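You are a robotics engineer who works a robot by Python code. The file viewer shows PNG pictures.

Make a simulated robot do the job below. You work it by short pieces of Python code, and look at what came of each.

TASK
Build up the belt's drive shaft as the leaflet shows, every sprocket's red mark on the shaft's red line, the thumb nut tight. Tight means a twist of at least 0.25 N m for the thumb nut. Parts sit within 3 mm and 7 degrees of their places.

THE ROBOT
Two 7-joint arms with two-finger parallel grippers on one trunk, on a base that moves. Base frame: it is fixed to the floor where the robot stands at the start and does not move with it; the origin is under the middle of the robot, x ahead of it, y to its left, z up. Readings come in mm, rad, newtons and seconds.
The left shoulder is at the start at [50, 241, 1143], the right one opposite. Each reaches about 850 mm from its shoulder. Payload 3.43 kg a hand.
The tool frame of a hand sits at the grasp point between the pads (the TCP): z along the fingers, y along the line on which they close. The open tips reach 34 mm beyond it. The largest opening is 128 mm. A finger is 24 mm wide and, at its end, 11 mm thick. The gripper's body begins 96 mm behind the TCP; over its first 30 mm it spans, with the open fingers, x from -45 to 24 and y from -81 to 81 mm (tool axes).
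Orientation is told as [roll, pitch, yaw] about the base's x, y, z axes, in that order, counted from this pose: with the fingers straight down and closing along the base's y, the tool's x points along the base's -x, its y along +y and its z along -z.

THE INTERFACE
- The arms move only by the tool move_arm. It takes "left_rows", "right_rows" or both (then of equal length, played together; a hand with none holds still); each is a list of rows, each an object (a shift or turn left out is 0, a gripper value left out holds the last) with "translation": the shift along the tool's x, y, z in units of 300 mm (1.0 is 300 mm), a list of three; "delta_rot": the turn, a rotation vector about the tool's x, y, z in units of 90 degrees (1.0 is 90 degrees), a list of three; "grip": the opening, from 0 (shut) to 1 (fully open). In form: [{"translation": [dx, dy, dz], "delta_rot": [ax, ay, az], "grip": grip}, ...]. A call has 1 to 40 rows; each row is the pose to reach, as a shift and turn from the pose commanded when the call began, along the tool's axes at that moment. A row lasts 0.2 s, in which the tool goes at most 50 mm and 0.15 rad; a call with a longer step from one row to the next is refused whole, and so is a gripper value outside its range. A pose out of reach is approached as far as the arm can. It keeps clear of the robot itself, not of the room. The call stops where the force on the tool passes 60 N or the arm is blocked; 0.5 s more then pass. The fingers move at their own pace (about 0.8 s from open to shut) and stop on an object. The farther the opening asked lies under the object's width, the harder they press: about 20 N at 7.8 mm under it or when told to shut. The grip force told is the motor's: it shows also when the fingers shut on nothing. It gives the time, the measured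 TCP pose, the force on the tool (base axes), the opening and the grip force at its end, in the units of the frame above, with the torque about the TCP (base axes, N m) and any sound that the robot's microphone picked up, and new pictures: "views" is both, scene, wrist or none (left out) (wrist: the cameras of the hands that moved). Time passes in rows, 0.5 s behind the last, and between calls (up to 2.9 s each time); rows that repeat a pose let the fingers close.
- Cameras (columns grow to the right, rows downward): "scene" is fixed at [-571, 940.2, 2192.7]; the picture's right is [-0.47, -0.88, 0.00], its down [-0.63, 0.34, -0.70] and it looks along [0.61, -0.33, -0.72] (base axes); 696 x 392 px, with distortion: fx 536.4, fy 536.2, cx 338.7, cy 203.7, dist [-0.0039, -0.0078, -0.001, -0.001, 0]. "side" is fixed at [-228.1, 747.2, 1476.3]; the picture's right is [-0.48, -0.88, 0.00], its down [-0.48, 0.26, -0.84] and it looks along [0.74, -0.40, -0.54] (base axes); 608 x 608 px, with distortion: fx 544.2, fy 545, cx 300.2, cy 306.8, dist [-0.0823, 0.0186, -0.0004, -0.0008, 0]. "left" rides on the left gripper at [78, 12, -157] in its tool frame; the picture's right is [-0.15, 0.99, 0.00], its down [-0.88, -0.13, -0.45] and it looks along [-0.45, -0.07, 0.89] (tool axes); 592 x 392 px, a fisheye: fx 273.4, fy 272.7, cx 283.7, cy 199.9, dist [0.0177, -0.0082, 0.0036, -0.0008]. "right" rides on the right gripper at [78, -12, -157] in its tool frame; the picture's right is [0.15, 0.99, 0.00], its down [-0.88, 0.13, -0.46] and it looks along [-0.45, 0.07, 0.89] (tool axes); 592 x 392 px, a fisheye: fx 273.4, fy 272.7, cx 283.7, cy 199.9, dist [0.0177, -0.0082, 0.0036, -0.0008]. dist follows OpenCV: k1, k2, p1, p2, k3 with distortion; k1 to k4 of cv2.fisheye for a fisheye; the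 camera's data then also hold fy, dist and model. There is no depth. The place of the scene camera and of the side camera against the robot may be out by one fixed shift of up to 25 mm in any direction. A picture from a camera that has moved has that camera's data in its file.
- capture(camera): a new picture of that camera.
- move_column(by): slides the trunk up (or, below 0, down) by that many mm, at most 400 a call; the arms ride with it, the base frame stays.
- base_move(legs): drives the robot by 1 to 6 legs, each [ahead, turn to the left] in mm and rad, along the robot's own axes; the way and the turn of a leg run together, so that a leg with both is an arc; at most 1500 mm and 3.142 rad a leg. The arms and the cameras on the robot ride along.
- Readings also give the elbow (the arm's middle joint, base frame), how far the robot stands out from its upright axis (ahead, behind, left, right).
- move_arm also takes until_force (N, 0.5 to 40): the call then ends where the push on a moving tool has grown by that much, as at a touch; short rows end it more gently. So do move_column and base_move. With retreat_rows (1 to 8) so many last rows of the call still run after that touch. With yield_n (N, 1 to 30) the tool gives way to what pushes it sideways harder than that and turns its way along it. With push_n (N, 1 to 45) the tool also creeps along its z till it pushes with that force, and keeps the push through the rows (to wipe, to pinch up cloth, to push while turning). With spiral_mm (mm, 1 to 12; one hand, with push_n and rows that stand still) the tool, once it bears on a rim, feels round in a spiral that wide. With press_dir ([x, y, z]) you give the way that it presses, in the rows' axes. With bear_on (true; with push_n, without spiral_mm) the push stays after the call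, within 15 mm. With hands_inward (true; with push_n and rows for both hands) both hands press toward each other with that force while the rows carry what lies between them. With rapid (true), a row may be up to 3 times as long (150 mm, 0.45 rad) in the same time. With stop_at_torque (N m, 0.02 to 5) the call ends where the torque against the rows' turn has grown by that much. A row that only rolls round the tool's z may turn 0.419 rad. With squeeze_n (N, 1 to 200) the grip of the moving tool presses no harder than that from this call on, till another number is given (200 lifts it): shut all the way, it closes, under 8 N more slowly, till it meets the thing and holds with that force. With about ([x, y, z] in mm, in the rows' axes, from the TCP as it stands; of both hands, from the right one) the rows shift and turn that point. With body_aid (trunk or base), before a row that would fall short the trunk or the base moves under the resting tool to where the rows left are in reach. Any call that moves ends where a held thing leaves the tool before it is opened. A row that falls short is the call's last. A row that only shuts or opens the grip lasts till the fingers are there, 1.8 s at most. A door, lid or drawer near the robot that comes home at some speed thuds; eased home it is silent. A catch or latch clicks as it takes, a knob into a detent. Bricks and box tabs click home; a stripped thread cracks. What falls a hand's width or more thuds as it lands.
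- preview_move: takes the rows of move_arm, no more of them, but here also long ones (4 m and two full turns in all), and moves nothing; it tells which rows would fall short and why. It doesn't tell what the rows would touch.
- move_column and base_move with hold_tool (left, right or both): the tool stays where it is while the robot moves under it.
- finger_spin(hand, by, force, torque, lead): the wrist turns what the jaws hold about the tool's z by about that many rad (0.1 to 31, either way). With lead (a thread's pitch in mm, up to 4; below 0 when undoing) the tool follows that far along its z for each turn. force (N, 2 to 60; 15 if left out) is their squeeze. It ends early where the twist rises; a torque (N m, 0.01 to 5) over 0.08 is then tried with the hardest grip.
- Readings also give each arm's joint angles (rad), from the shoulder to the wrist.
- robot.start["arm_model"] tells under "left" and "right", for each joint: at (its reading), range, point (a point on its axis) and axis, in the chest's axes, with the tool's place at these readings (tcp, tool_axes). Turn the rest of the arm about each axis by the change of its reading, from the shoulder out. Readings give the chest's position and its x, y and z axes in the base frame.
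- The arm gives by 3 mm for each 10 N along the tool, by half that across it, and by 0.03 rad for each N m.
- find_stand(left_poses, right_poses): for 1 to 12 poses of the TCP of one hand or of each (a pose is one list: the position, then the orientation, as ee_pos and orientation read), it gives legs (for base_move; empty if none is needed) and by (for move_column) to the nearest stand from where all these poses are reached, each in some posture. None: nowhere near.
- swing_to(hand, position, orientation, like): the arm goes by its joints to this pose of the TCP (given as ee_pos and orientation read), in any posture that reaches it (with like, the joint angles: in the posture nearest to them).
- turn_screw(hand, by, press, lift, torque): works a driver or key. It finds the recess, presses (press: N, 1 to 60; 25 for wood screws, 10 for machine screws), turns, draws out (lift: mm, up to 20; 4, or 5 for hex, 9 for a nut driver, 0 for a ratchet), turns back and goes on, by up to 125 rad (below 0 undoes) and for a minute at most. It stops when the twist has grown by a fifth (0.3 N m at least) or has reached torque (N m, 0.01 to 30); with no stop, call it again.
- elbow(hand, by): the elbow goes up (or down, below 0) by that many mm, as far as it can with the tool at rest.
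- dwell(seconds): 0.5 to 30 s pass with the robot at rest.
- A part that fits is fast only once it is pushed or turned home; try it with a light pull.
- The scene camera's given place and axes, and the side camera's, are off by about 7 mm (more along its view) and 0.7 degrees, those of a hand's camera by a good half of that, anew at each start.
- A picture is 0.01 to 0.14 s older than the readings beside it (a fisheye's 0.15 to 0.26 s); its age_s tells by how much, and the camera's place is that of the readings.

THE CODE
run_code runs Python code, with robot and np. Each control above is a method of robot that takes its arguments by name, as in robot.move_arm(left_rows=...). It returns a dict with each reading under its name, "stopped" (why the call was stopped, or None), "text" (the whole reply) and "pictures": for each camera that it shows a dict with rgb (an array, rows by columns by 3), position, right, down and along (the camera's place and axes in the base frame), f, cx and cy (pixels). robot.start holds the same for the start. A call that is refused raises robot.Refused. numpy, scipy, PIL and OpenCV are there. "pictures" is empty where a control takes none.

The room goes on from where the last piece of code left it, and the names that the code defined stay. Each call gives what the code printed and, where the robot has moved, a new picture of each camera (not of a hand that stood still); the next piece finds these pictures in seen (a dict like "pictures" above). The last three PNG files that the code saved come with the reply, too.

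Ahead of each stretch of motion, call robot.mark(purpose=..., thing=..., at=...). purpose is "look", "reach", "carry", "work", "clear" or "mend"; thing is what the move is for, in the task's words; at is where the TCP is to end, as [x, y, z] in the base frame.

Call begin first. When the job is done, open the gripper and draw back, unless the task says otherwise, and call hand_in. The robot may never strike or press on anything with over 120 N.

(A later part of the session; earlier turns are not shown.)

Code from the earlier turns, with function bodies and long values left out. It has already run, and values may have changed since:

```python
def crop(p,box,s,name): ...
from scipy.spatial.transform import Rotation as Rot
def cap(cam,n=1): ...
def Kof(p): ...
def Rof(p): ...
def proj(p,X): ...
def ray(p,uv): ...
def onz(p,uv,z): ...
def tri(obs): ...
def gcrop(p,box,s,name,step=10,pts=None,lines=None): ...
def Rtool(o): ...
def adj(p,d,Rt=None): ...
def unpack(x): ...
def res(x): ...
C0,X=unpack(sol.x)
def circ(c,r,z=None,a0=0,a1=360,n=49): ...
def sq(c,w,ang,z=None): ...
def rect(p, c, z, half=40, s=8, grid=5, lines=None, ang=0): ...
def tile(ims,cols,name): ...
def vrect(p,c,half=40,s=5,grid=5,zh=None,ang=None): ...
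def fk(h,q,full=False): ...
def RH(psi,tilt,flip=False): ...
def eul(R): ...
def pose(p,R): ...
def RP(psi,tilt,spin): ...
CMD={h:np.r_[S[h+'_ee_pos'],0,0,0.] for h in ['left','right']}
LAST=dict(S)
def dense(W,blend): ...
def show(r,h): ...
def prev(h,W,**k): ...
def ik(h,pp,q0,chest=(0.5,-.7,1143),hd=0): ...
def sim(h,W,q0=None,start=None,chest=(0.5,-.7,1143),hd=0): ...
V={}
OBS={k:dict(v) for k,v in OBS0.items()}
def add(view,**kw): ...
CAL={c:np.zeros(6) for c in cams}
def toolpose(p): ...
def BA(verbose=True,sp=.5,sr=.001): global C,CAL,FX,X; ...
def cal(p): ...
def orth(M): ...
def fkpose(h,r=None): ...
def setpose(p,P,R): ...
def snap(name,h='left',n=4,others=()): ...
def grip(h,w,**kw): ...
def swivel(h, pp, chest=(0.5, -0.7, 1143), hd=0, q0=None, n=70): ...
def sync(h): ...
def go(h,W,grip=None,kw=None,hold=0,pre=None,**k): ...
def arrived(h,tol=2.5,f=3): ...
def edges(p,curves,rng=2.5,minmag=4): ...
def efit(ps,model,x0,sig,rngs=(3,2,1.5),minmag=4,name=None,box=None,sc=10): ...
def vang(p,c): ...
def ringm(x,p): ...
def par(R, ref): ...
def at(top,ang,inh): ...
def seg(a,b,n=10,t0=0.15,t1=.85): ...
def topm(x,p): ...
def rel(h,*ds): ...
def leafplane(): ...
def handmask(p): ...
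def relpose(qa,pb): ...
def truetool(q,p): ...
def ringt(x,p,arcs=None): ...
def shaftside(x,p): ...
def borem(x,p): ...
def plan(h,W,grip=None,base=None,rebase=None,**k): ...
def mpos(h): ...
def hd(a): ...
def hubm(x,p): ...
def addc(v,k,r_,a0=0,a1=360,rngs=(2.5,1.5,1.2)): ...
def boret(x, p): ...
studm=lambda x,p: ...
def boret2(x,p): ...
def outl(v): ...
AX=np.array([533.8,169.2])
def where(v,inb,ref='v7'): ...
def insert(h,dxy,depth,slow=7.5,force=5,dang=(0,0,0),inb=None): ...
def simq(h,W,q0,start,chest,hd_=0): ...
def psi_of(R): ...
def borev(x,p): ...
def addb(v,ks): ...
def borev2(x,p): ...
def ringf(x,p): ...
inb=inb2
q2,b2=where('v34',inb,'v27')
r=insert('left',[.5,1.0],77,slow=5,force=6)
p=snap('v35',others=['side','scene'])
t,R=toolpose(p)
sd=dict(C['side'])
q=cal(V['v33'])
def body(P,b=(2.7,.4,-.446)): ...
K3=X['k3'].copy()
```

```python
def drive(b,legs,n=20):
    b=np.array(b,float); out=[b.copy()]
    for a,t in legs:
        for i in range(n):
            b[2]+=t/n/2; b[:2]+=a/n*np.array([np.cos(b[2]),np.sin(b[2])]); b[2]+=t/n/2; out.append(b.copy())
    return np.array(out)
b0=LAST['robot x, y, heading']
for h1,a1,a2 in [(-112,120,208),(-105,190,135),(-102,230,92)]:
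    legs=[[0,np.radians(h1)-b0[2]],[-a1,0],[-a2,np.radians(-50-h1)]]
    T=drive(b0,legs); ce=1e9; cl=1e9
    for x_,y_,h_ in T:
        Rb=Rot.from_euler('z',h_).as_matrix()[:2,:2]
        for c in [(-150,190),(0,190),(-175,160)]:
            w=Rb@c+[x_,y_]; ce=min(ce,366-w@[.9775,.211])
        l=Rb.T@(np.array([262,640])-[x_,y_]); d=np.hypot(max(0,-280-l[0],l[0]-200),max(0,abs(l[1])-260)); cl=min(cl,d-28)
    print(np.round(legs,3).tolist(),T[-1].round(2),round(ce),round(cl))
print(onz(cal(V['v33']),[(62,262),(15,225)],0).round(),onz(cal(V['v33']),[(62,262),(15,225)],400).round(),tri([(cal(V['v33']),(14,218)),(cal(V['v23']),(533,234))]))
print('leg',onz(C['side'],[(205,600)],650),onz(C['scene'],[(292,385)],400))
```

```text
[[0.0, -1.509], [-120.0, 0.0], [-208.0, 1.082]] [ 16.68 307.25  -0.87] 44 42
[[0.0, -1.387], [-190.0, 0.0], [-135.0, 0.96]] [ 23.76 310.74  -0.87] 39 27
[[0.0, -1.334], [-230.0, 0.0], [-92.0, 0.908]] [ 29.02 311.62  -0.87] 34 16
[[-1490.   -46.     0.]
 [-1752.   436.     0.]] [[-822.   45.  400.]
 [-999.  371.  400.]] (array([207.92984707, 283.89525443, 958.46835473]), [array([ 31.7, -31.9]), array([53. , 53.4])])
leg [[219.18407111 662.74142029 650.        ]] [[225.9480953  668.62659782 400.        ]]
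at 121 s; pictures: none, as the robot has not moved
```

```python
legs=[[0,float(np.radians(-110.5)-b0[2])],[-112,0],[-216,float(np.radians(60))]]
print(drive(b0,legs)[-1])
robot.mark(purpose='clear',thing='second long spacer',at=[534,169,1120])
grip('left',70)
r=go('left',rel('left',[0,0,121]))
assert arrived('left',4)
robot.mark(purpose='reach',thing='third sprocket',at=[float(K3[0]),float(K3[1]),809])
r=robot.base_move(legs=legs); LAST.update(r); print(r['robot x, y, heading'],r['chest axes'],r['stopped'])
def resync(h):
    P,R=fkpose(h); R2=Rtool(LAST[h+'_orientation']); CMD[h]=np.r_[mpos(h),(psi_of(R)+psi_of(R2))/2,0,-180]; print(CMD[h])
resync('left'); show(r,'left'); print(r['right_ee_pos'])
p=snap('v36',others=['side'])
gcrop(p,(150,0,450,270),4,'a.png',0,pts=proj(cal(p),[X[k] for k in X]))
```

```text
[  7.8758251  308.76653437  -0.88139127]
left t 121.9 pos [533.3 169.4 999.2] err [-1.6 -0.5  0.1] roterr deg [-0.02  0.13  0.06]
   F [0.4, 0.4, 0.5] T [-0.03, 0.02, 0.02] grip 70.0 0.2 q [-0.426, 2.112, 0.44, 1.85, -1.108, 1.403, 2.173] elbow [337.8, 395.1, 1275.0] chest [-0.3, 0.5, 1131.8] stopped None
    {'left_mean force': [-0.01, 0.26, 0.07], 'right_mean force': [-0.16, 0.09, 0.21], "left joints allow a turn about the tool's z of": [5.236, -1.047]}
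5 rows
left t 123.3 pos [ 533.6  170.1 1120.5] err [-1.3  0.2  0.4] roterr deg [-0.05  0.02  0.07]
   F [1.0, -0.9, 0.1] T [-0.02, 0.02, 0.01] grip 70.0 0.1 q [-0.305, 2.229, 0.545, 1.641, -0.934, 1.665, 2.084] elbow [318.2, 379.4, 1316.5] chest [-0.2, 0.0, 1133.4] stopped None
    {"left joints allow a turn about the tool's z of": [5.236, -1.047]}
   fk-cmd [-1.67 -0.31  0.65]
[4.6, 309.9, -0.881] [[0.6376, -0.7704, -0.0003], [0.7704, 0.6376, 0.0], [0.0001, -0.0002, 1.0]] None
[ 561.56236025  238.2412201  1119.08554742   47.22629771    0.         -180.        ]
left t 130.9 pos [ 561.1  238.3 1119.2] err [-0.5  0.1  0.1] roterr deg [0.16 0.09 0.02]
   F [0.4, -0.6, 0.2] T [0.05, -0.01, 0.01] grip 70.0 0.0 q [-0.307, 2.229, 0.541, 1.639, -0.935, 1.662, 2.082] elbow [454.3, 519.0, 1315.3] chest [5.3, 307.9, 1133.2] stopped None
[225.2, 97.1, 1127.7]
v36 fk-cmd [ 0.46  0.54 -0.11] [ 0.09  0.1  -0.02] ee-fk [-0.9 -0.5  0.2] cam-fk [-1.2 -1.  -0.7]
at 131 s; pictures: scene, right, left, side, a.png
```

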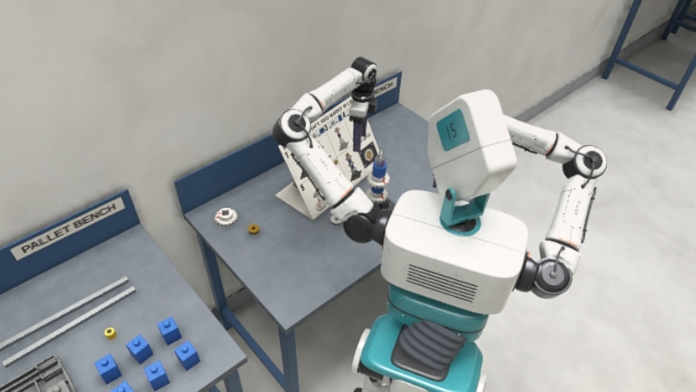

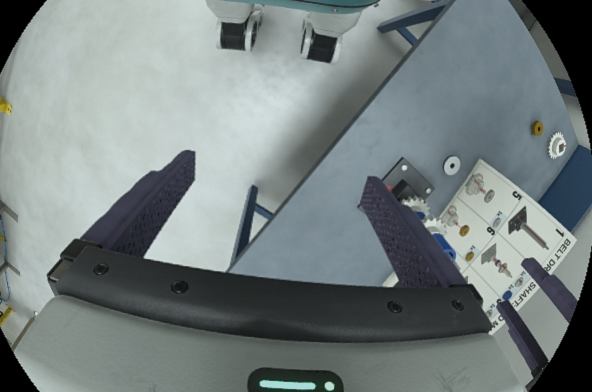

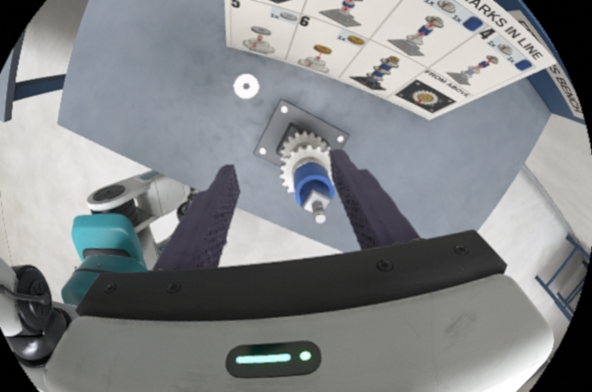

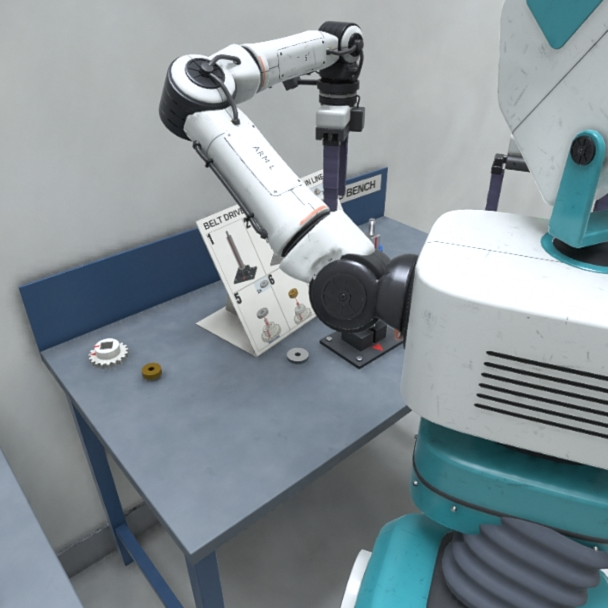

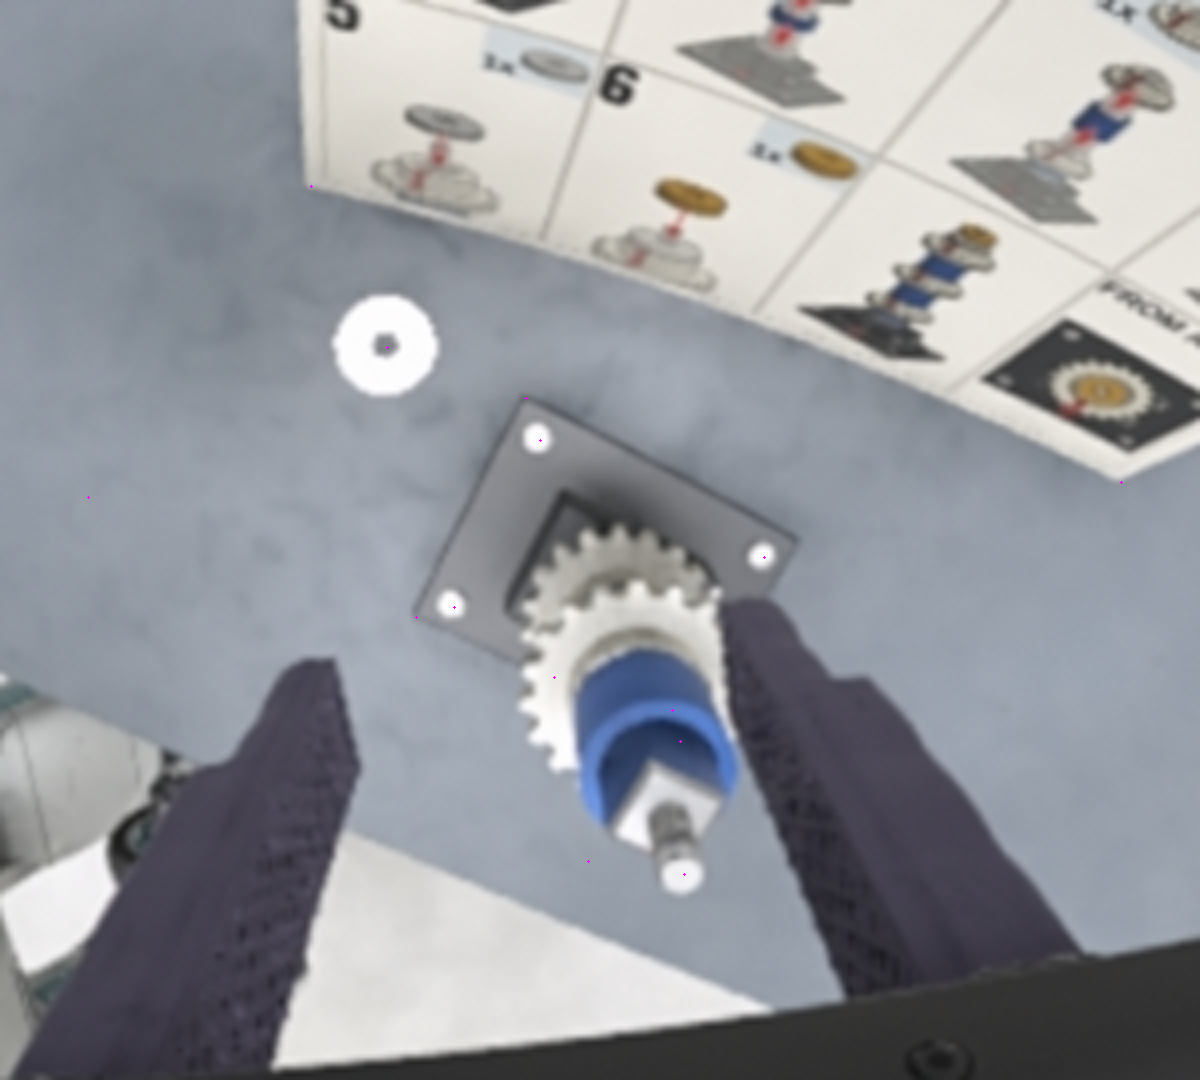

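```python
addb('v36',['b1','b3','b4']); addc('v36','wash',6); addc('v36','stud',5.1)
addb('v33',['b1','b3','b4']); addc('v33','wash',6); addc('v33','stud',5.1)
addb('v35',['b1','b3','b4']); addc('v35','wash',6)
BA(False,sp=.7,sr=.002); print(CAL['left'],X['stud'],np.mean([X[k] for k in ['b1','b2','b3','b4']],0),X['wash'],X['nut'],X['k3'])
ch=LAST['chest position']; bh=np.degrees(LAST['robot x, y, heading'][2])
W=[[610,560,1070,-50,0,-180],[K3[0],K3[1],910,-95,0,-180],[K3[0],K3[1],809,-95,0,-180],[K3[0],K3[1],890,-95,0,-180],[600,560,1080,-60,0,-180],[534,169,1125,25,0,-180],[534,169,1035,25,0,-180]]
sim('left',W+[[556,319,1080,21,0,-180],[556,319,795,21,0,-180],[534,169,1100,21,0,-180],[646,603,796,0,0,-180]],chest=ch,hd=bh); prev('left',W,blend=1)
```

```text
b1 262.25 150.73 [263.17 151.29]
b3 283.78 109.01 [284.51 109.67]
b4 340.0 138.5 [340.54 138.87]
fit [556.89 320.4  767.05   5.45] n 30 rms px 0.13
fit [ 533.86  168.66 1044.28    5.04] n 30 rms px 0.16
b1 237.84 104.06 [238.76 104.2 ]
b3 280.12 69.72 [281.15  70.  ]
b4 324.1 125.78 [325.12 126.12]
fit [555.32 319.57 767.05   5.8 ] n 30 rms px 0.08
fit [ 533.35  170.18 1044.28    5.14] n 26 rms px 0.17
b1 230.13 110.5 [230.98 110.69]
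b3 280.61 69.5 [281.14  69.76]
b4 332.38 136.28 [332.96 136.35]
fit [556.51 319.79 767.05   5.95] n 30 rms px 0.15
[-1.57281742  5.30162361  1.91705635 -0.00191683 -0.00802381 -0.00130008] [ 534.11659403  169.20837175 1045.27163872] [533.89552096 169.61096861 772.6927746 ] [556.42460271 319.09947879 766.77556399] [646.24432758 603.18059517 775.13222229] [750.26219835 666.89648861 788.46009556]
[ 610.  560. 1070.  -50.    0. -180.] [-0.01  1.24  1.12  1.64 -2.13  2.63 -0.46] [ 459.  607. 1050.]
[ 750.3377532  667.0623708  910.         -95.           0.        -180.       ] [-0.27  1.37  0.86  0.76 -2.14  1.81 -1.77] [ 460.  618. 1085.]
[ 750.3377532  667.0623708  809.         -95.           0.        -180.       ] [-0.17  1.26  0.61  0.69 -2.09  1.59 -1.79] [ 455.  611. 1048.]
[ 750.3377532  667.0623708  890.         -95.           0.        -180.       ] [-0.28  1.35  0.83  0.76 -2.12  1.77 -1.76] [ 458.  619. 1077.]
[ 600.  560. 1080.  -60.    0. -180.] [-0.08  1.26  1.19  1.66 -2.05  2.64 -0.58] [ 457.  613. 1057.]
[ 534.  169. 1125.   25.    0. -180.] [-0.44  2.42  0.62  1.56 -0.82  1.58  1.77] [ 448.  457. 1344.]
[ 534.  169. 1035.   25.    0. -180.] [-0.53  2.36  0.56  1.74 -0.93  1.36  1.84] [ 468.  458. 1321.]
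[ 556.  319. 1080.   21.    0. -180.] [ 0.03  1.93  0.32  1.87 -1.12  1.77  1.65] [ 456.  594. 1247.]
[ 556.  319.  795.   21.    0. -180.] [-0.1   1.26 -0.03  2.   -1.91  1.57  1.66] [ 457.  603. 1037.]
[ 534.  169. 1100.   21.    0. -180.] [ 1.36  0.68 -0.51  1.62 -1.78  2.5   1.99] [ 524.  354. 1099.]
[ 646.  603.  796.    0.    0. -180.] [-0.55  0.86  1.03  1.51 -2.2   1.83  0.21] [356. 649. 967.]
17 every row is in reach
at 131 s; pictures: scene, side
```

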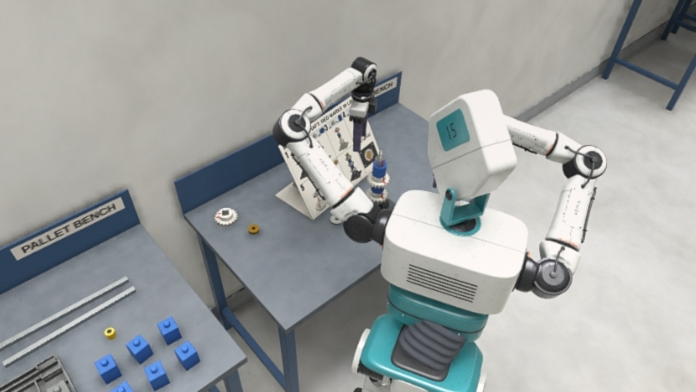

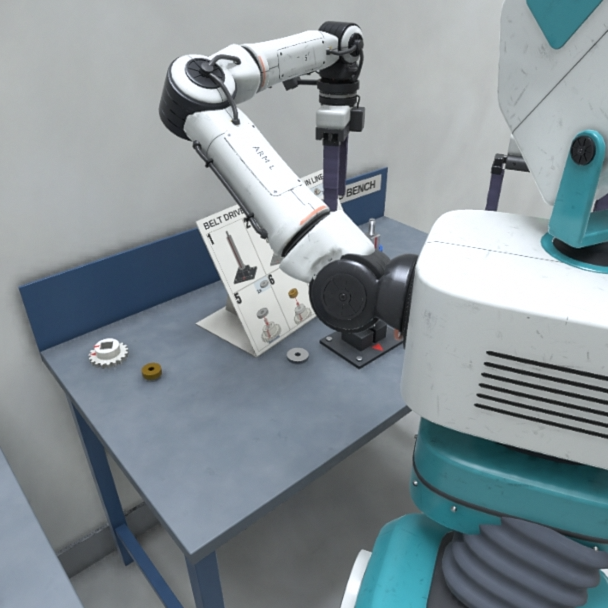

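```python
K3=X['k3'].copy()
r=go('left',[[555,500,965,-30,0,-180],[K3[0]-8,K3[1]-5,900,-95,0,-180],[K3[0],K3[1],852,-95,0,-180]],blend=[110,35],hold=1)
p=snap('v37'); q=cal(p)
xk=efit(q,borem,[*K3,25,72],[3,3,.01,2,5],rngs=(4,2,1.3),name='b.png')
```

```text
22 rows
left t 136.4 pos [750.7 667.7 851.5] err [ 0.4  0.8 -0.5] roterr deg [-0.04  0.18  0.2 ]
   F [-0.1, 0.5, 0.1] T [0.0, -0.03, -0.02] grip 70.0 0.1 q [1.045, 1.662, -1.396, 0.728, -1.276, 1.381, -1.735] elbow [458.3, 626.5, 1139.5] chest [2.9, 307.9, 1133.0] stopped None
    {"left joints allow a turn about the tool's z of": [1.222, -4.712]}
   fk-cmd [-2.42  1.36 -0.02]
v37 fk-cmd [-2.42  1.36 -0.02] [0.01 0.28 0.16] ee-fk [ 2.9 -0.6 -0.5] cam-fk [ 2.  -1.  -0.7]
fit [746.97 668.31 788.46  25.33  71.85] n 40 rms px 0.16
at 136 s; pictures: scene, left, side, b.png
```

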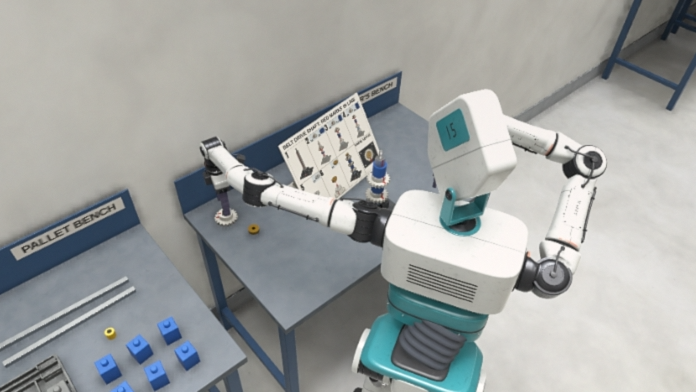

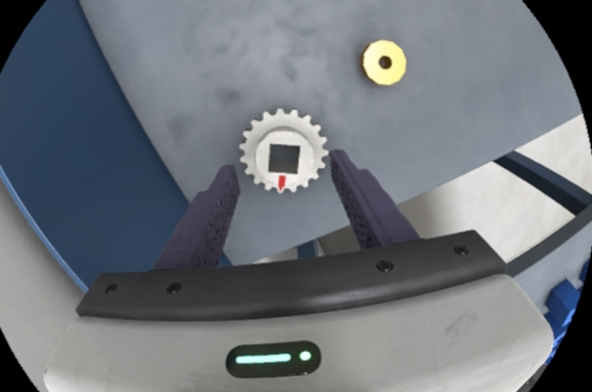

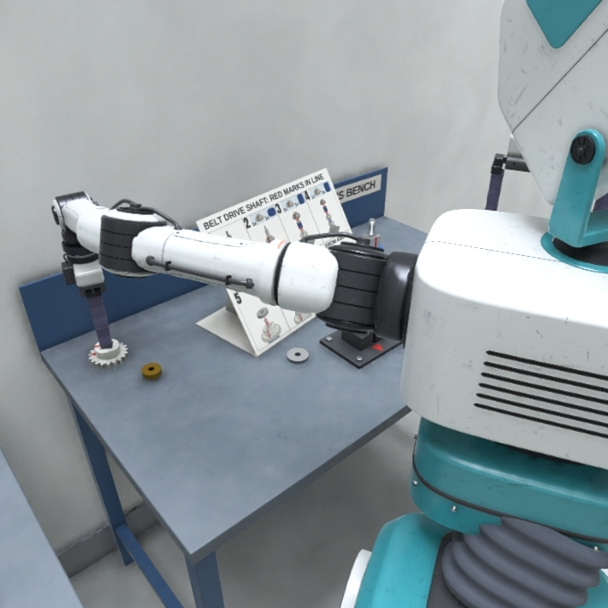

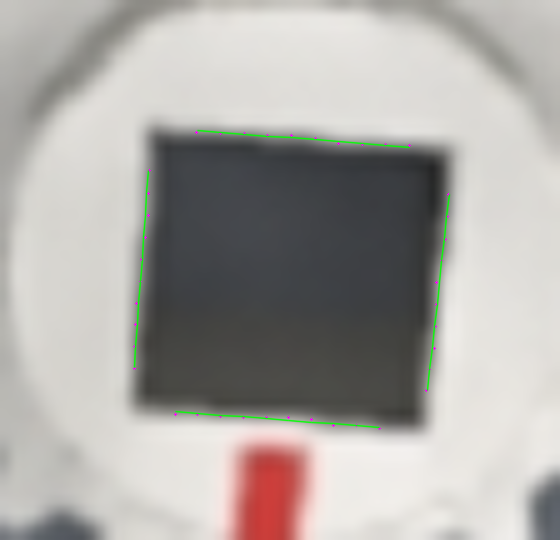

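```python
r=go('left',[[749.7,666.9,808.5,-95,0,-180]],step=14)
assert arrived('left',4.5)
p=snap('v38'); xk0=efit(cal(p),borem,[*xk[:3],25,72],[3,3,.01,2,5]); print(toolpose(p)[0])
grip('left',0)
assert 46<LAST['left_grip_width']<51
p=snap('v39'); xk1=efit(cal(p),borem,[*xk[:3],25,72],[3,3,.01,2,5]); t,R=toolpose(p); print(t)
AN=[psi_of(R)+191.8-xk1[4],0,-180]; print(AN)
robot.mark(purpose='carry',thing='third sprocket',at=[534,169,1036])
r=go('left',[[745,664,890,-95,0,-180],[560,520,1000,-60,0,-180],[534,260,1125,10,0,-180],[534.2,169.5,1118,*AN],[534.2,169.5,1104,*AN]],blend=[35,110,40,10],hold=1)
p=snap('v40',others=['side'])
tile([gcrop(V[v],(220,105,350,235),5,None) for v in ['v38','v39','v40']]+[gcrop(V['v40_side'],(340,180,405,250),9,None,0)],2,'a.png')
```

```text
5 rows
left t 137.9 pos [749.7 667.  808.3] err [ 0.   0.1 -0.2] roterr deg [-0.16  0.19  0.14]
   F [0.6, -0.2, 0.8] T [0.01, 0.02, -0.01] grip 70.0 0.1 q [0.967, 1.602, -1.513, 0.67, -1.114, 1.26, -1.78] elbow [466.8, 612.9, 1125.7] chest [2.9, 307.9, 1133.0] stopped None
    {"left joints allow a turn about the tool's z of": [1.222, -4.712]}
   fk-cmd [-1.33  0.62 -0.63]
v38 fk-cmd [-1.33  0.62 -0.63] [-0.13  0.14  0.24] ee-fk [ 1.3 -0.5  0.4] cam-fk [ 1.3 -1.2 -0.8]
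fit [747.15 666.67 788.46  25.31  72.2 ] n 40 rms px 0.16
[748.37473421 667.51794949 807.86956363]
left t 139.0 pos [749.6 667.2 808.4] err [-0.1  0.3 -0.1] roterr deg [-0.04  0.18 -0.2 ]
   F [0.9, 0.4, 0.7] T [-0.01, 0.04, -0.01] grip 48.2 19.7 q [0.965, 1.602, -1.513, 0.668, -1.114, 1.262, -1.787] elbow [466.8, 612.9, 1125.7] chest [2.9, 307.9, 1133.0] stopped None
    {'left_mean force': [-0.01, -0.03, -0.32], 'right_mean force': [-0.23, -0.15, 0.18], "left joints allow a turn about the tool's z of": [1.222, -4.712]}
v39 fk-cmd [-2.04  1.75 -0.66] [-0.02  0.28 -0.06] ee-fk [ 1.9 -1.5  0.6] cam-fk [ 3.  -0.8 -1.3]
fit [747.41 668.46 788.46  25.51  72.15] n 40 rms px 0.18
[747.65722768 668.65334436 807.83832782]
[np.float64(24.594097119916924), 0, -180]
22 rows
left t 143.7 pos [ 533.3  170.5 1103.8] err [-0.9  1.  -0.2] roterr deg [-0.15  0.18  0.02]
   F [-0.1, 0.2, -1.2] T [0.03, 0.01, 0.04] grip 48.2 19.9 q [-0.464, 2.391, 0.628, 1.607, -0.853, 1.543, 1.78] elbow [454.7, 462.5, 1335.4] chest [2.9, 307.8, 1132.5] stopped None
    {"left joints allow a turn about the tool's z of": [4.887, -1.222]}
   fk-cmd [-2.17  0.91 -0.1 ]
v40 fk-cmd [-2.17  0.91 -0.1 ] [-0.08  0.3   0.03] ee-fk [ 1.3  0.1 -0.1] cam-fk [ 1.7 -0.6 -0.3]
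at 144 s; pictures: scene, left, side, a.png
```

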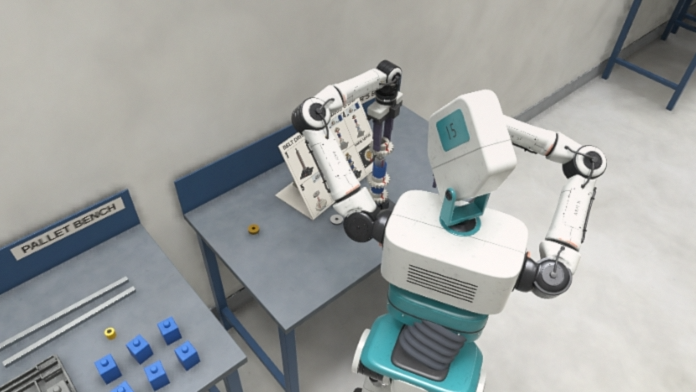

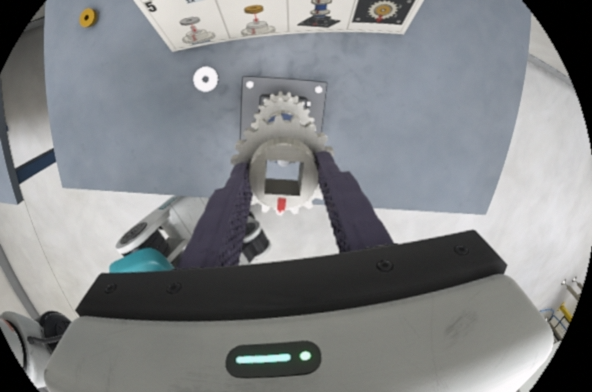

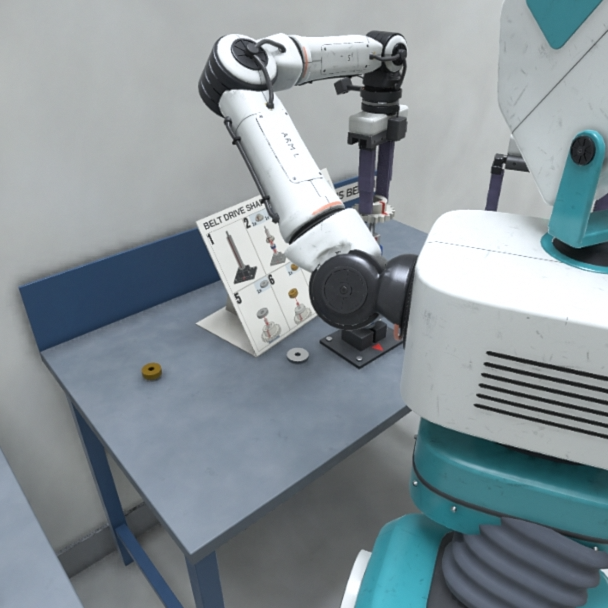

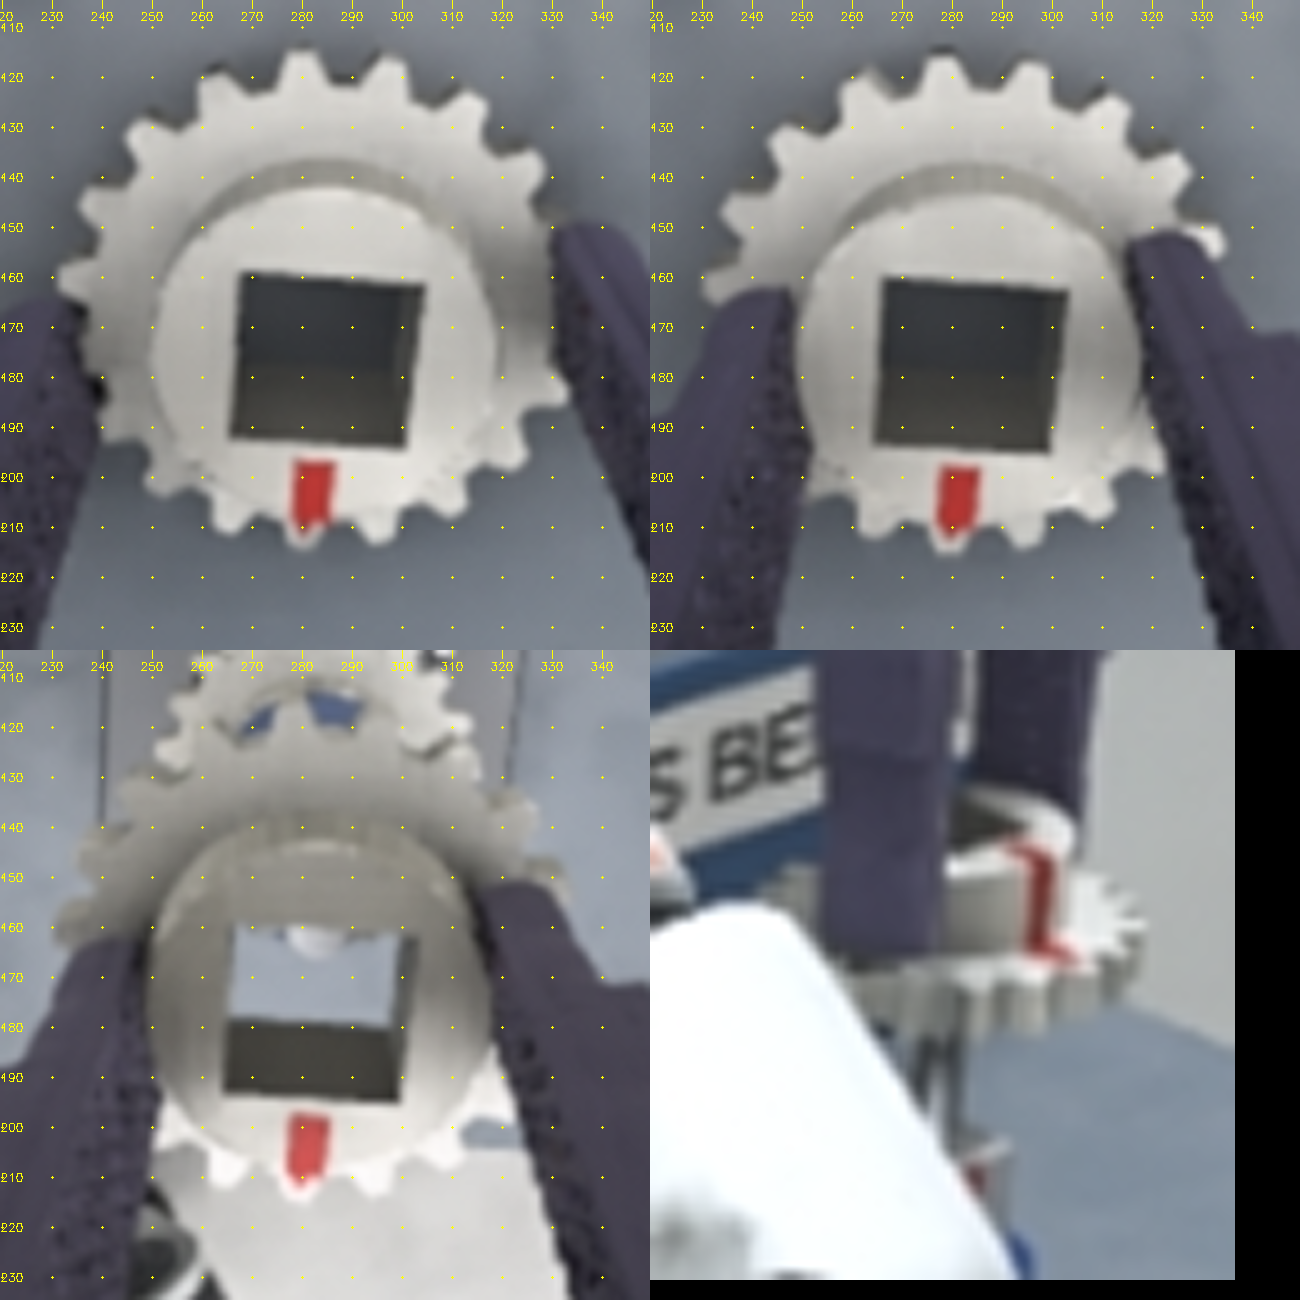

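```python
q=cal(V['v39']); t,R=toolpose(V['v39'])
xk1=efit(q,borem,[*(t-[0,0,17.8]),25,72],[3,3,.01,2,5]); inb=R.T@(xk1[:3]-t)+[0,0,30]; print(inb)
base=(CMD['left'][:3].copy(),Rot.from_rotvec(np.radians([-.08,.2,0])).as_matrix()@RP(*CMD['left'][3:]))
r=go('left',rel('left',[1.0,-1.0,-35]),step=12,hold=1,base=base)
p=snap('v41'); q=cal(p); t,R=toolpose(p); b=t+R@inb; print(b)
for z in (1045,1047): xs=efit(q,studm,[*b[:2],z,5],[3,3,.01,1],rngs=(3,1.3,1))
gcrop(p,(245,130,325,215),10,'a.png',0,lines=[proj(q,sq(b,21.6,11.8,1016)),proj(q,circ(b,5,1046.5)),proj(q,sq(b,25.3,11.8)),proj(q,sq(b,25.3,11.8,b[2]+30))])
addb('v41',['b3','b4']); Pb=onz(q,[OBS['b3']['v41'],OBS['b4']['v41']],X['b3'][2]); d=Pb[0]-Pb[1]; print(np.degrees(np.arctan2(d[1],d[0])))
```

```text
fit [747.28 667.83 790.04  25.27  72.14] n 40 rms px 0.18
[ 0.83467566  0.21687936 47.80197613]
6 rows
left t 145.3 pos [ 534.   168.8 1067.6] err [-1.2  0.3 -1.4] roterr deg [-0.08 -0.23  0.08]
   F [-0.8, 0.4, -0.7] T [0.0, -0.02, 0.0] grip 48.2 19.8 q [-0.492, 2.37, 0.592, 1.682, -0.895, 1.447, 1.806] elbow [462.3, 459.6, 1328.1] chest [2.9, 307.9, 1132.5] stopped None
    {"left joints allow a turn about the tool's z of": [4.887, -1.222]}
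   fk-cmd [-2.49  0.73 -0.91]
v41 fk-cmd [-2.49  0.73 -0.91] [-0.25 -0.15 -0.06] ee-fk [ 1.3 -0.4 -0.5] cam-fk [ 1.2 -0.8 -0.3]
[ 533.68286269  169.17292247 1020.28681355]
fit [ 531.31  169.53 1045.      4.98] n 29 rms px 0.36
fit [ 532.03  169.84 1047.      4.93] n 29 rms px 0.32
b3 245.62 86.93 [246.21  85.76]
b4 319.51 92.24 [320.2   91.09]
101.89237368408824
at 145 s; pictures: scene, left, side, a.png
```

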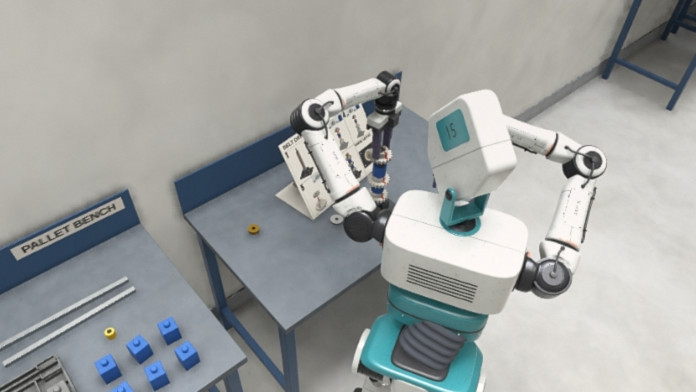

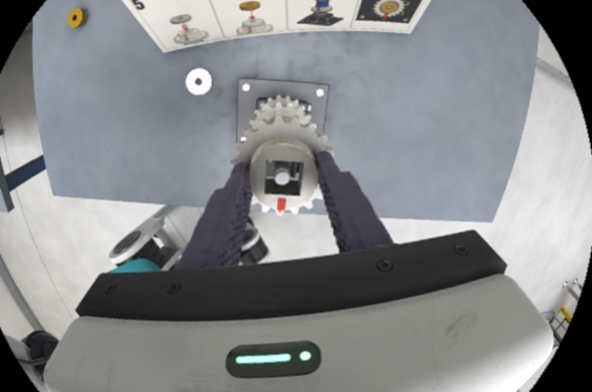

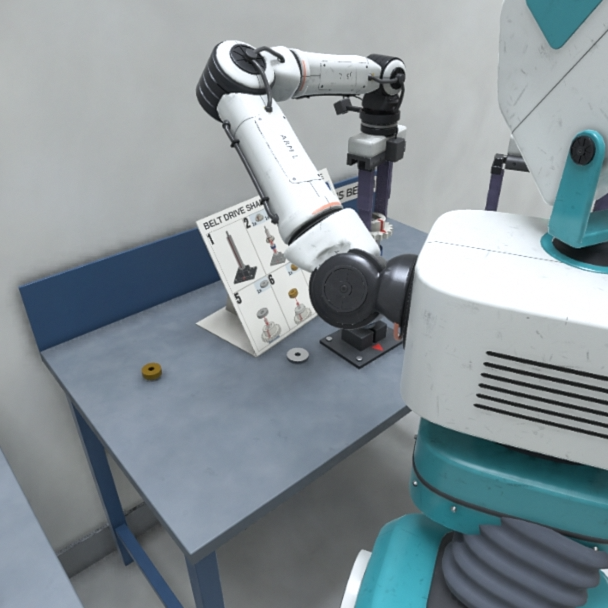

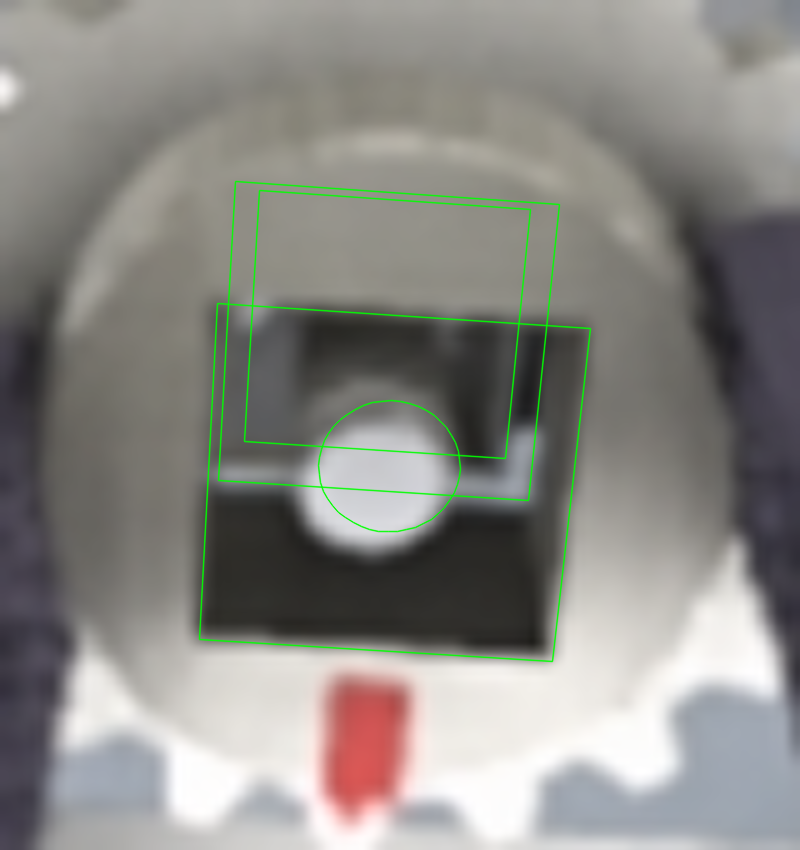

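```python
r=insert('left',[-1.8,.6],35,slow=9,force=6)
p=snap('v42',others=['side','scene']); t,R=toolpose(p); print(t+R@inb)
tile([gcrop(p,(220,100,350,240),6,None,0),gcrop(V['v42_scene'],(355,130,410,225),9,None,0)],2,'a.png')
```

```text
15 rows; went 33.2
left t 148.5 pos [ 532.2  169.8 1037.1] err [-1.2  0.7  3.1] roterr deg [-0.19 -0.28  0.08]
   F [0.8, 0.5, 3.4] T [0.01, 0.0, -0.04] grip 48.2 19.7 q [-0.524, 2.354, 0.557, 1.742, -0.932, 1.363, 1.831] elbow [464.4, 458.8, 1320.0] chest [2.6, 308.0, 1132.6] stopped None
    {"left joints allow a turn about the tool's z of": [4.887, -1.222]}
v42 fk-cmd [-1.93  1.15  0.92] [-0.19 -0.13  0.03] ee-fk [ 0.7 -0.4  2.2] cam-fk [ 1.2 -0.8  1. ]
[532.4204698  170.23914026 987.11739226]
at 149 s; pictures: scene, left, side, a.png
```

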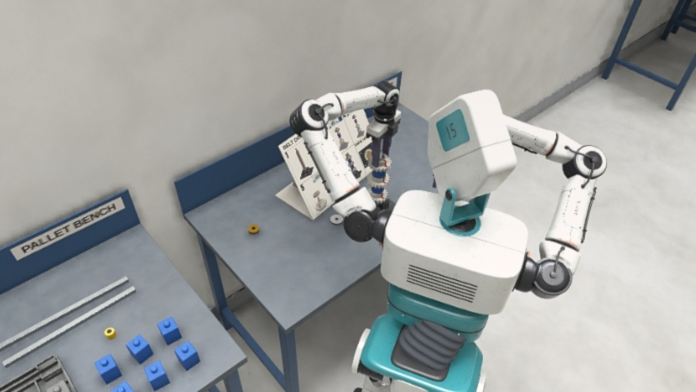

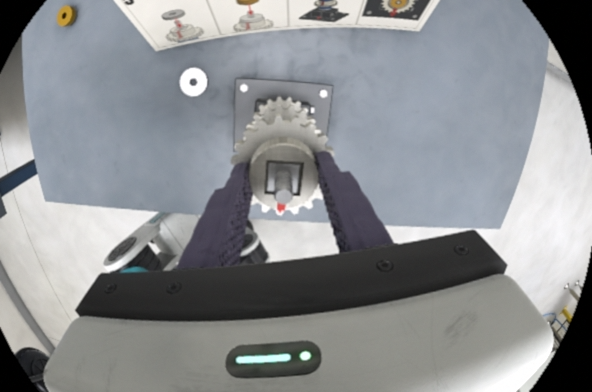

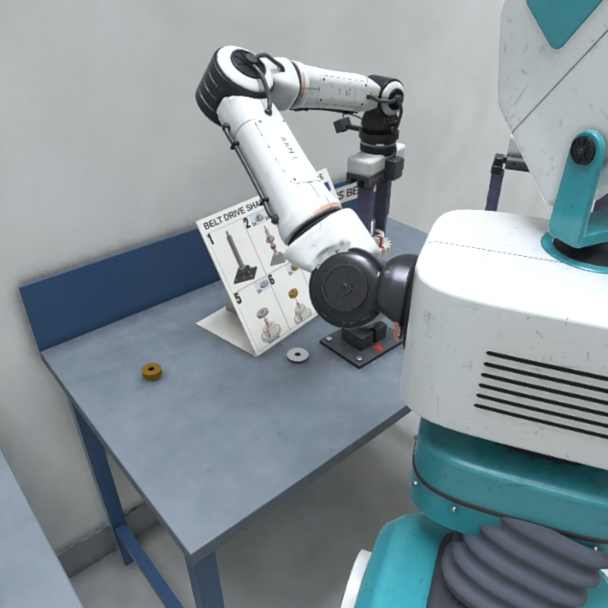

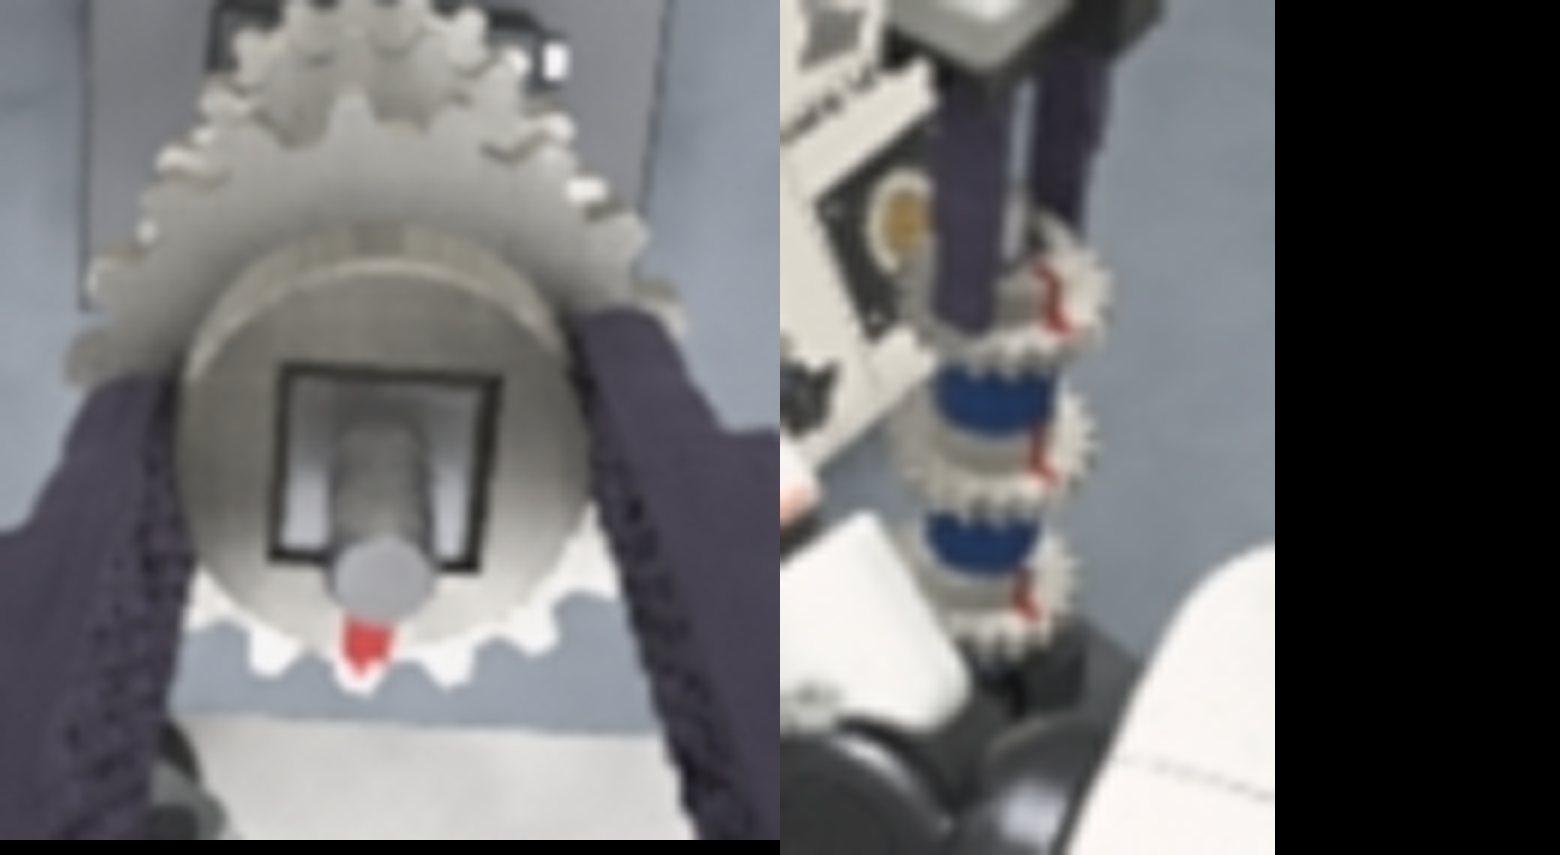

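```python
q=cal(V['v42']); t,R=toolpose(V['v42']); top=t+R@inb+[0,0,30]
for dz in (26,28,30): print(dz,top.round(2),end=' '); efit(q,studm,[*top[:2],top[2]+dz,5],[3,3,.01,1],rngs=(3,1.3,1),minmag=2)
WS=X['wash'].copy(); AN=list(CMD['left'][3:])
robot.mark(purpose='clear',thing='third sprocket',at=[534,175,1105])
grip('left',64)
robot.mark(purpose='reach',thing='washer',at=[float(WS[0]),float(WS[1]),795])
r=go('left',[[533.5,169.3,1115,*AN],[550,300,1100,*AN],[WS[0],WS[1],960,*AN],[WS[0],WS[1],828,*AN]],blend=[22,60,60],step=36,hold=1)
p=snap('v43',others=['side','scene']); q=cal(p)
def discm(x,p):
    c=x[:3]; a=vang(p,c); return [circ(c,x[3],None,n=25),circ(c,x[4],None,a+100,a+260,30),circ(c,x[4],None,a-60,a+60,20)]
xw=efit(q,discm,[*WS,6.2,22.5],[3,3,.01,1,1],rngs=(4,2,1.3),name='b.png')
tile([gcrop(V['v43_scene'],(350,130,410,225),9,None,0),vrect(C['v18'],WS,30,10,2,20),vrect(C['v11'],X['nut'],30,10,2,35)],3,'a.png')
```

```text
26 [ 532.42  170.24 1017.12] fit [ 530.87  170.16 1043.12    5.14] n 25 rms px 0.31
28 [ 532.42  170.24 1017.12] fit [ 531.82  170.45 1045.12    5.07] n 25 rms px 0.31
30 [ 532.42  170.24 1017.12] fit [ 532.71  170.83 1047.12    5.05] n 26 rms px 0.38
left t 149.7 pos [ 532.2  169.8 1037.1] err [-1.2  0.7  3.1] roterr deg [-0.08 -0.23  0.08]
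   F [-0.1, 0.5, 0.2] T [0.0, 0.0, 0.02] grip 64.4 0.0 q [-0.522, 2.356, 0.557, 1.744, -0.932, 1.363, 1.831] elbow [467.7, 459.7, 1317.9] chest [2.9, 307.9, 1132.5] stopped None
    {'left_mean force': [-0.15, -0.4, 0.18], 'right_mean force': [0.1, -0.04, -0.02], "left joints allow a turn about the tool's z of": [4.887, -1.222]}
16 rows
left t 153.2 pos [555.8 319.5 826.4] err [-0.6  0.4 -1.6] roterr deg [ 0.41  0.06 -0.09]
   F [-0.7, 0.0, 0.3] T [-0.06, 0.0, -0.03] grip 64.4 0.0 q [-0.079, 1.365, -0.021, 2.028, -1.801, 1.578, 1.758] elbow [463.7, 603.7, 1067.4] chest [2.9, 307.9, 1132.5] stopped None
    {"left joints allow a turn about the tool's z of": [4.712, -1.396]}
   fk-cmd [-2.48  0.97 -0.99]
v43 fk-cmd [-2.48  0.97 -0.99] [ 0.38  0.01 -0.07] ee-fk [ 1.9 -0.6 -0.6] cam-fk [ 0.9 -0.4  0.2]
fit [553.98 320.01 766.78   6.16  22.73] n 75 rms px 0.12
Traceback (most recent call last):
  File "code68", line 13, in <module>
    tile([gcrop(V['v43_scene'],(350,130,410,225),9,None,0),vrect(C['v18'],WS,30,10,2,20),vrect(C['v11'],X['nut'],30,10,2,35)],3,'a.png')
                                                                 ~^^^^^^^
KeyError: 'v18'
at 153 s; pictures: scene, left, side, b.png
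```

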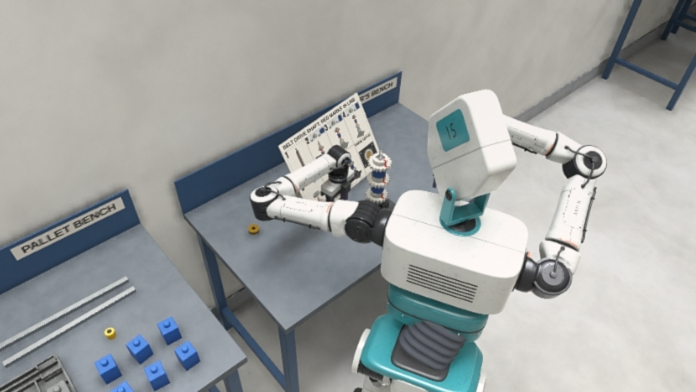

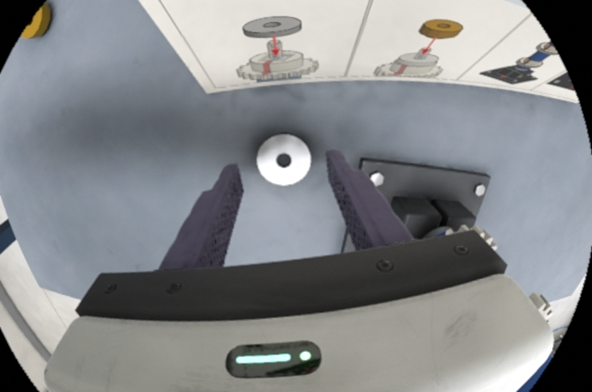

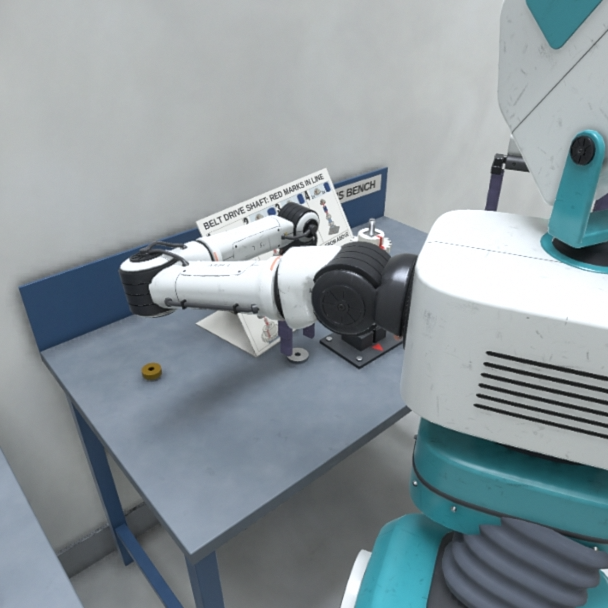

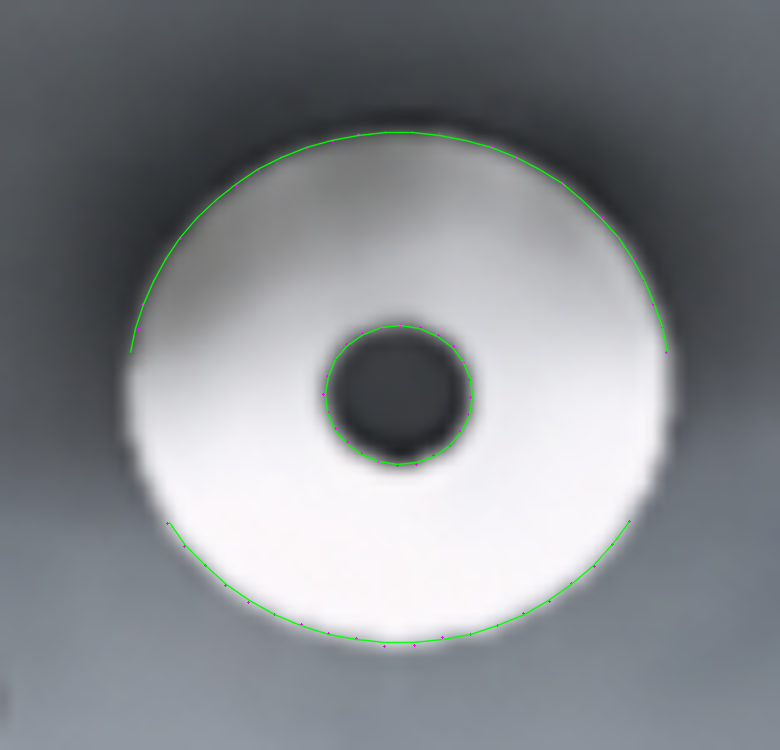

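```python
def cylm(x,p):
    c=x[:3]; a=vang(p,c); return [circ(c,x[3],None,n=25),circ(c,x[4],None,a+110,a+250,24),circ(c,x[4],None,a-60,a+60,20),circ(c,x[4],c[2]-x[5],a+135,a+225,16)]
xa=efit(C['side'],cylm,[*WS,6.2,22.7,6],[3,3,.01,1,1,3],rngs=(1.5,1.2,1),minmag=2)
q=cal(V['v18']); xa=efit(q,cylm,[*WS,6.2,22.7,6],[3,3,.01,1,1,3],rngs=(2,1.2,1),minmag=2)
xn=efit(C['v11'],cylm,[*X['nut'],5.6,19,15],[3,3,.01,1,1,3],rngs=(1.5,1.2,1),minmag=2)
xn=efit(C['v12'],cylm,[*X['nut'],5.6,19,15],[3,3,.01,1,1,3],rngs=(1.5,1.2,1),minmag=2)
tile([gcrop(V['v43_scene'],(350,140,410,220),8,None,0),vrect(q,WS,30,10,2,20),vrect(C['v11'],X['nut'],30,10,2,32),rect(C['v3'],X['nut'],X['nut'][2],25,12),rect(cal(V['v37']),X['nut'],X['nut'][2],25,12),gcrop(V['v22'],(205,0,305,100),6,None,0)],3,'a.png')
```

```text
fit [556.87 319.18 766.78   5.74  22.67   7.61] n 85 rms px 0.09
fit [552.37 321.51 766.78   5.41  22.41   0.08] n 85 rms px 0.09
fit [646.09 603.12 775.13   5.66  19.52  16.46] n 81 rms px 0.15
fit [645.76 602.95 775.13   5.73  19.48  16.48] n 84 rms px 0.19
at 153 s; pictures: a.png
```

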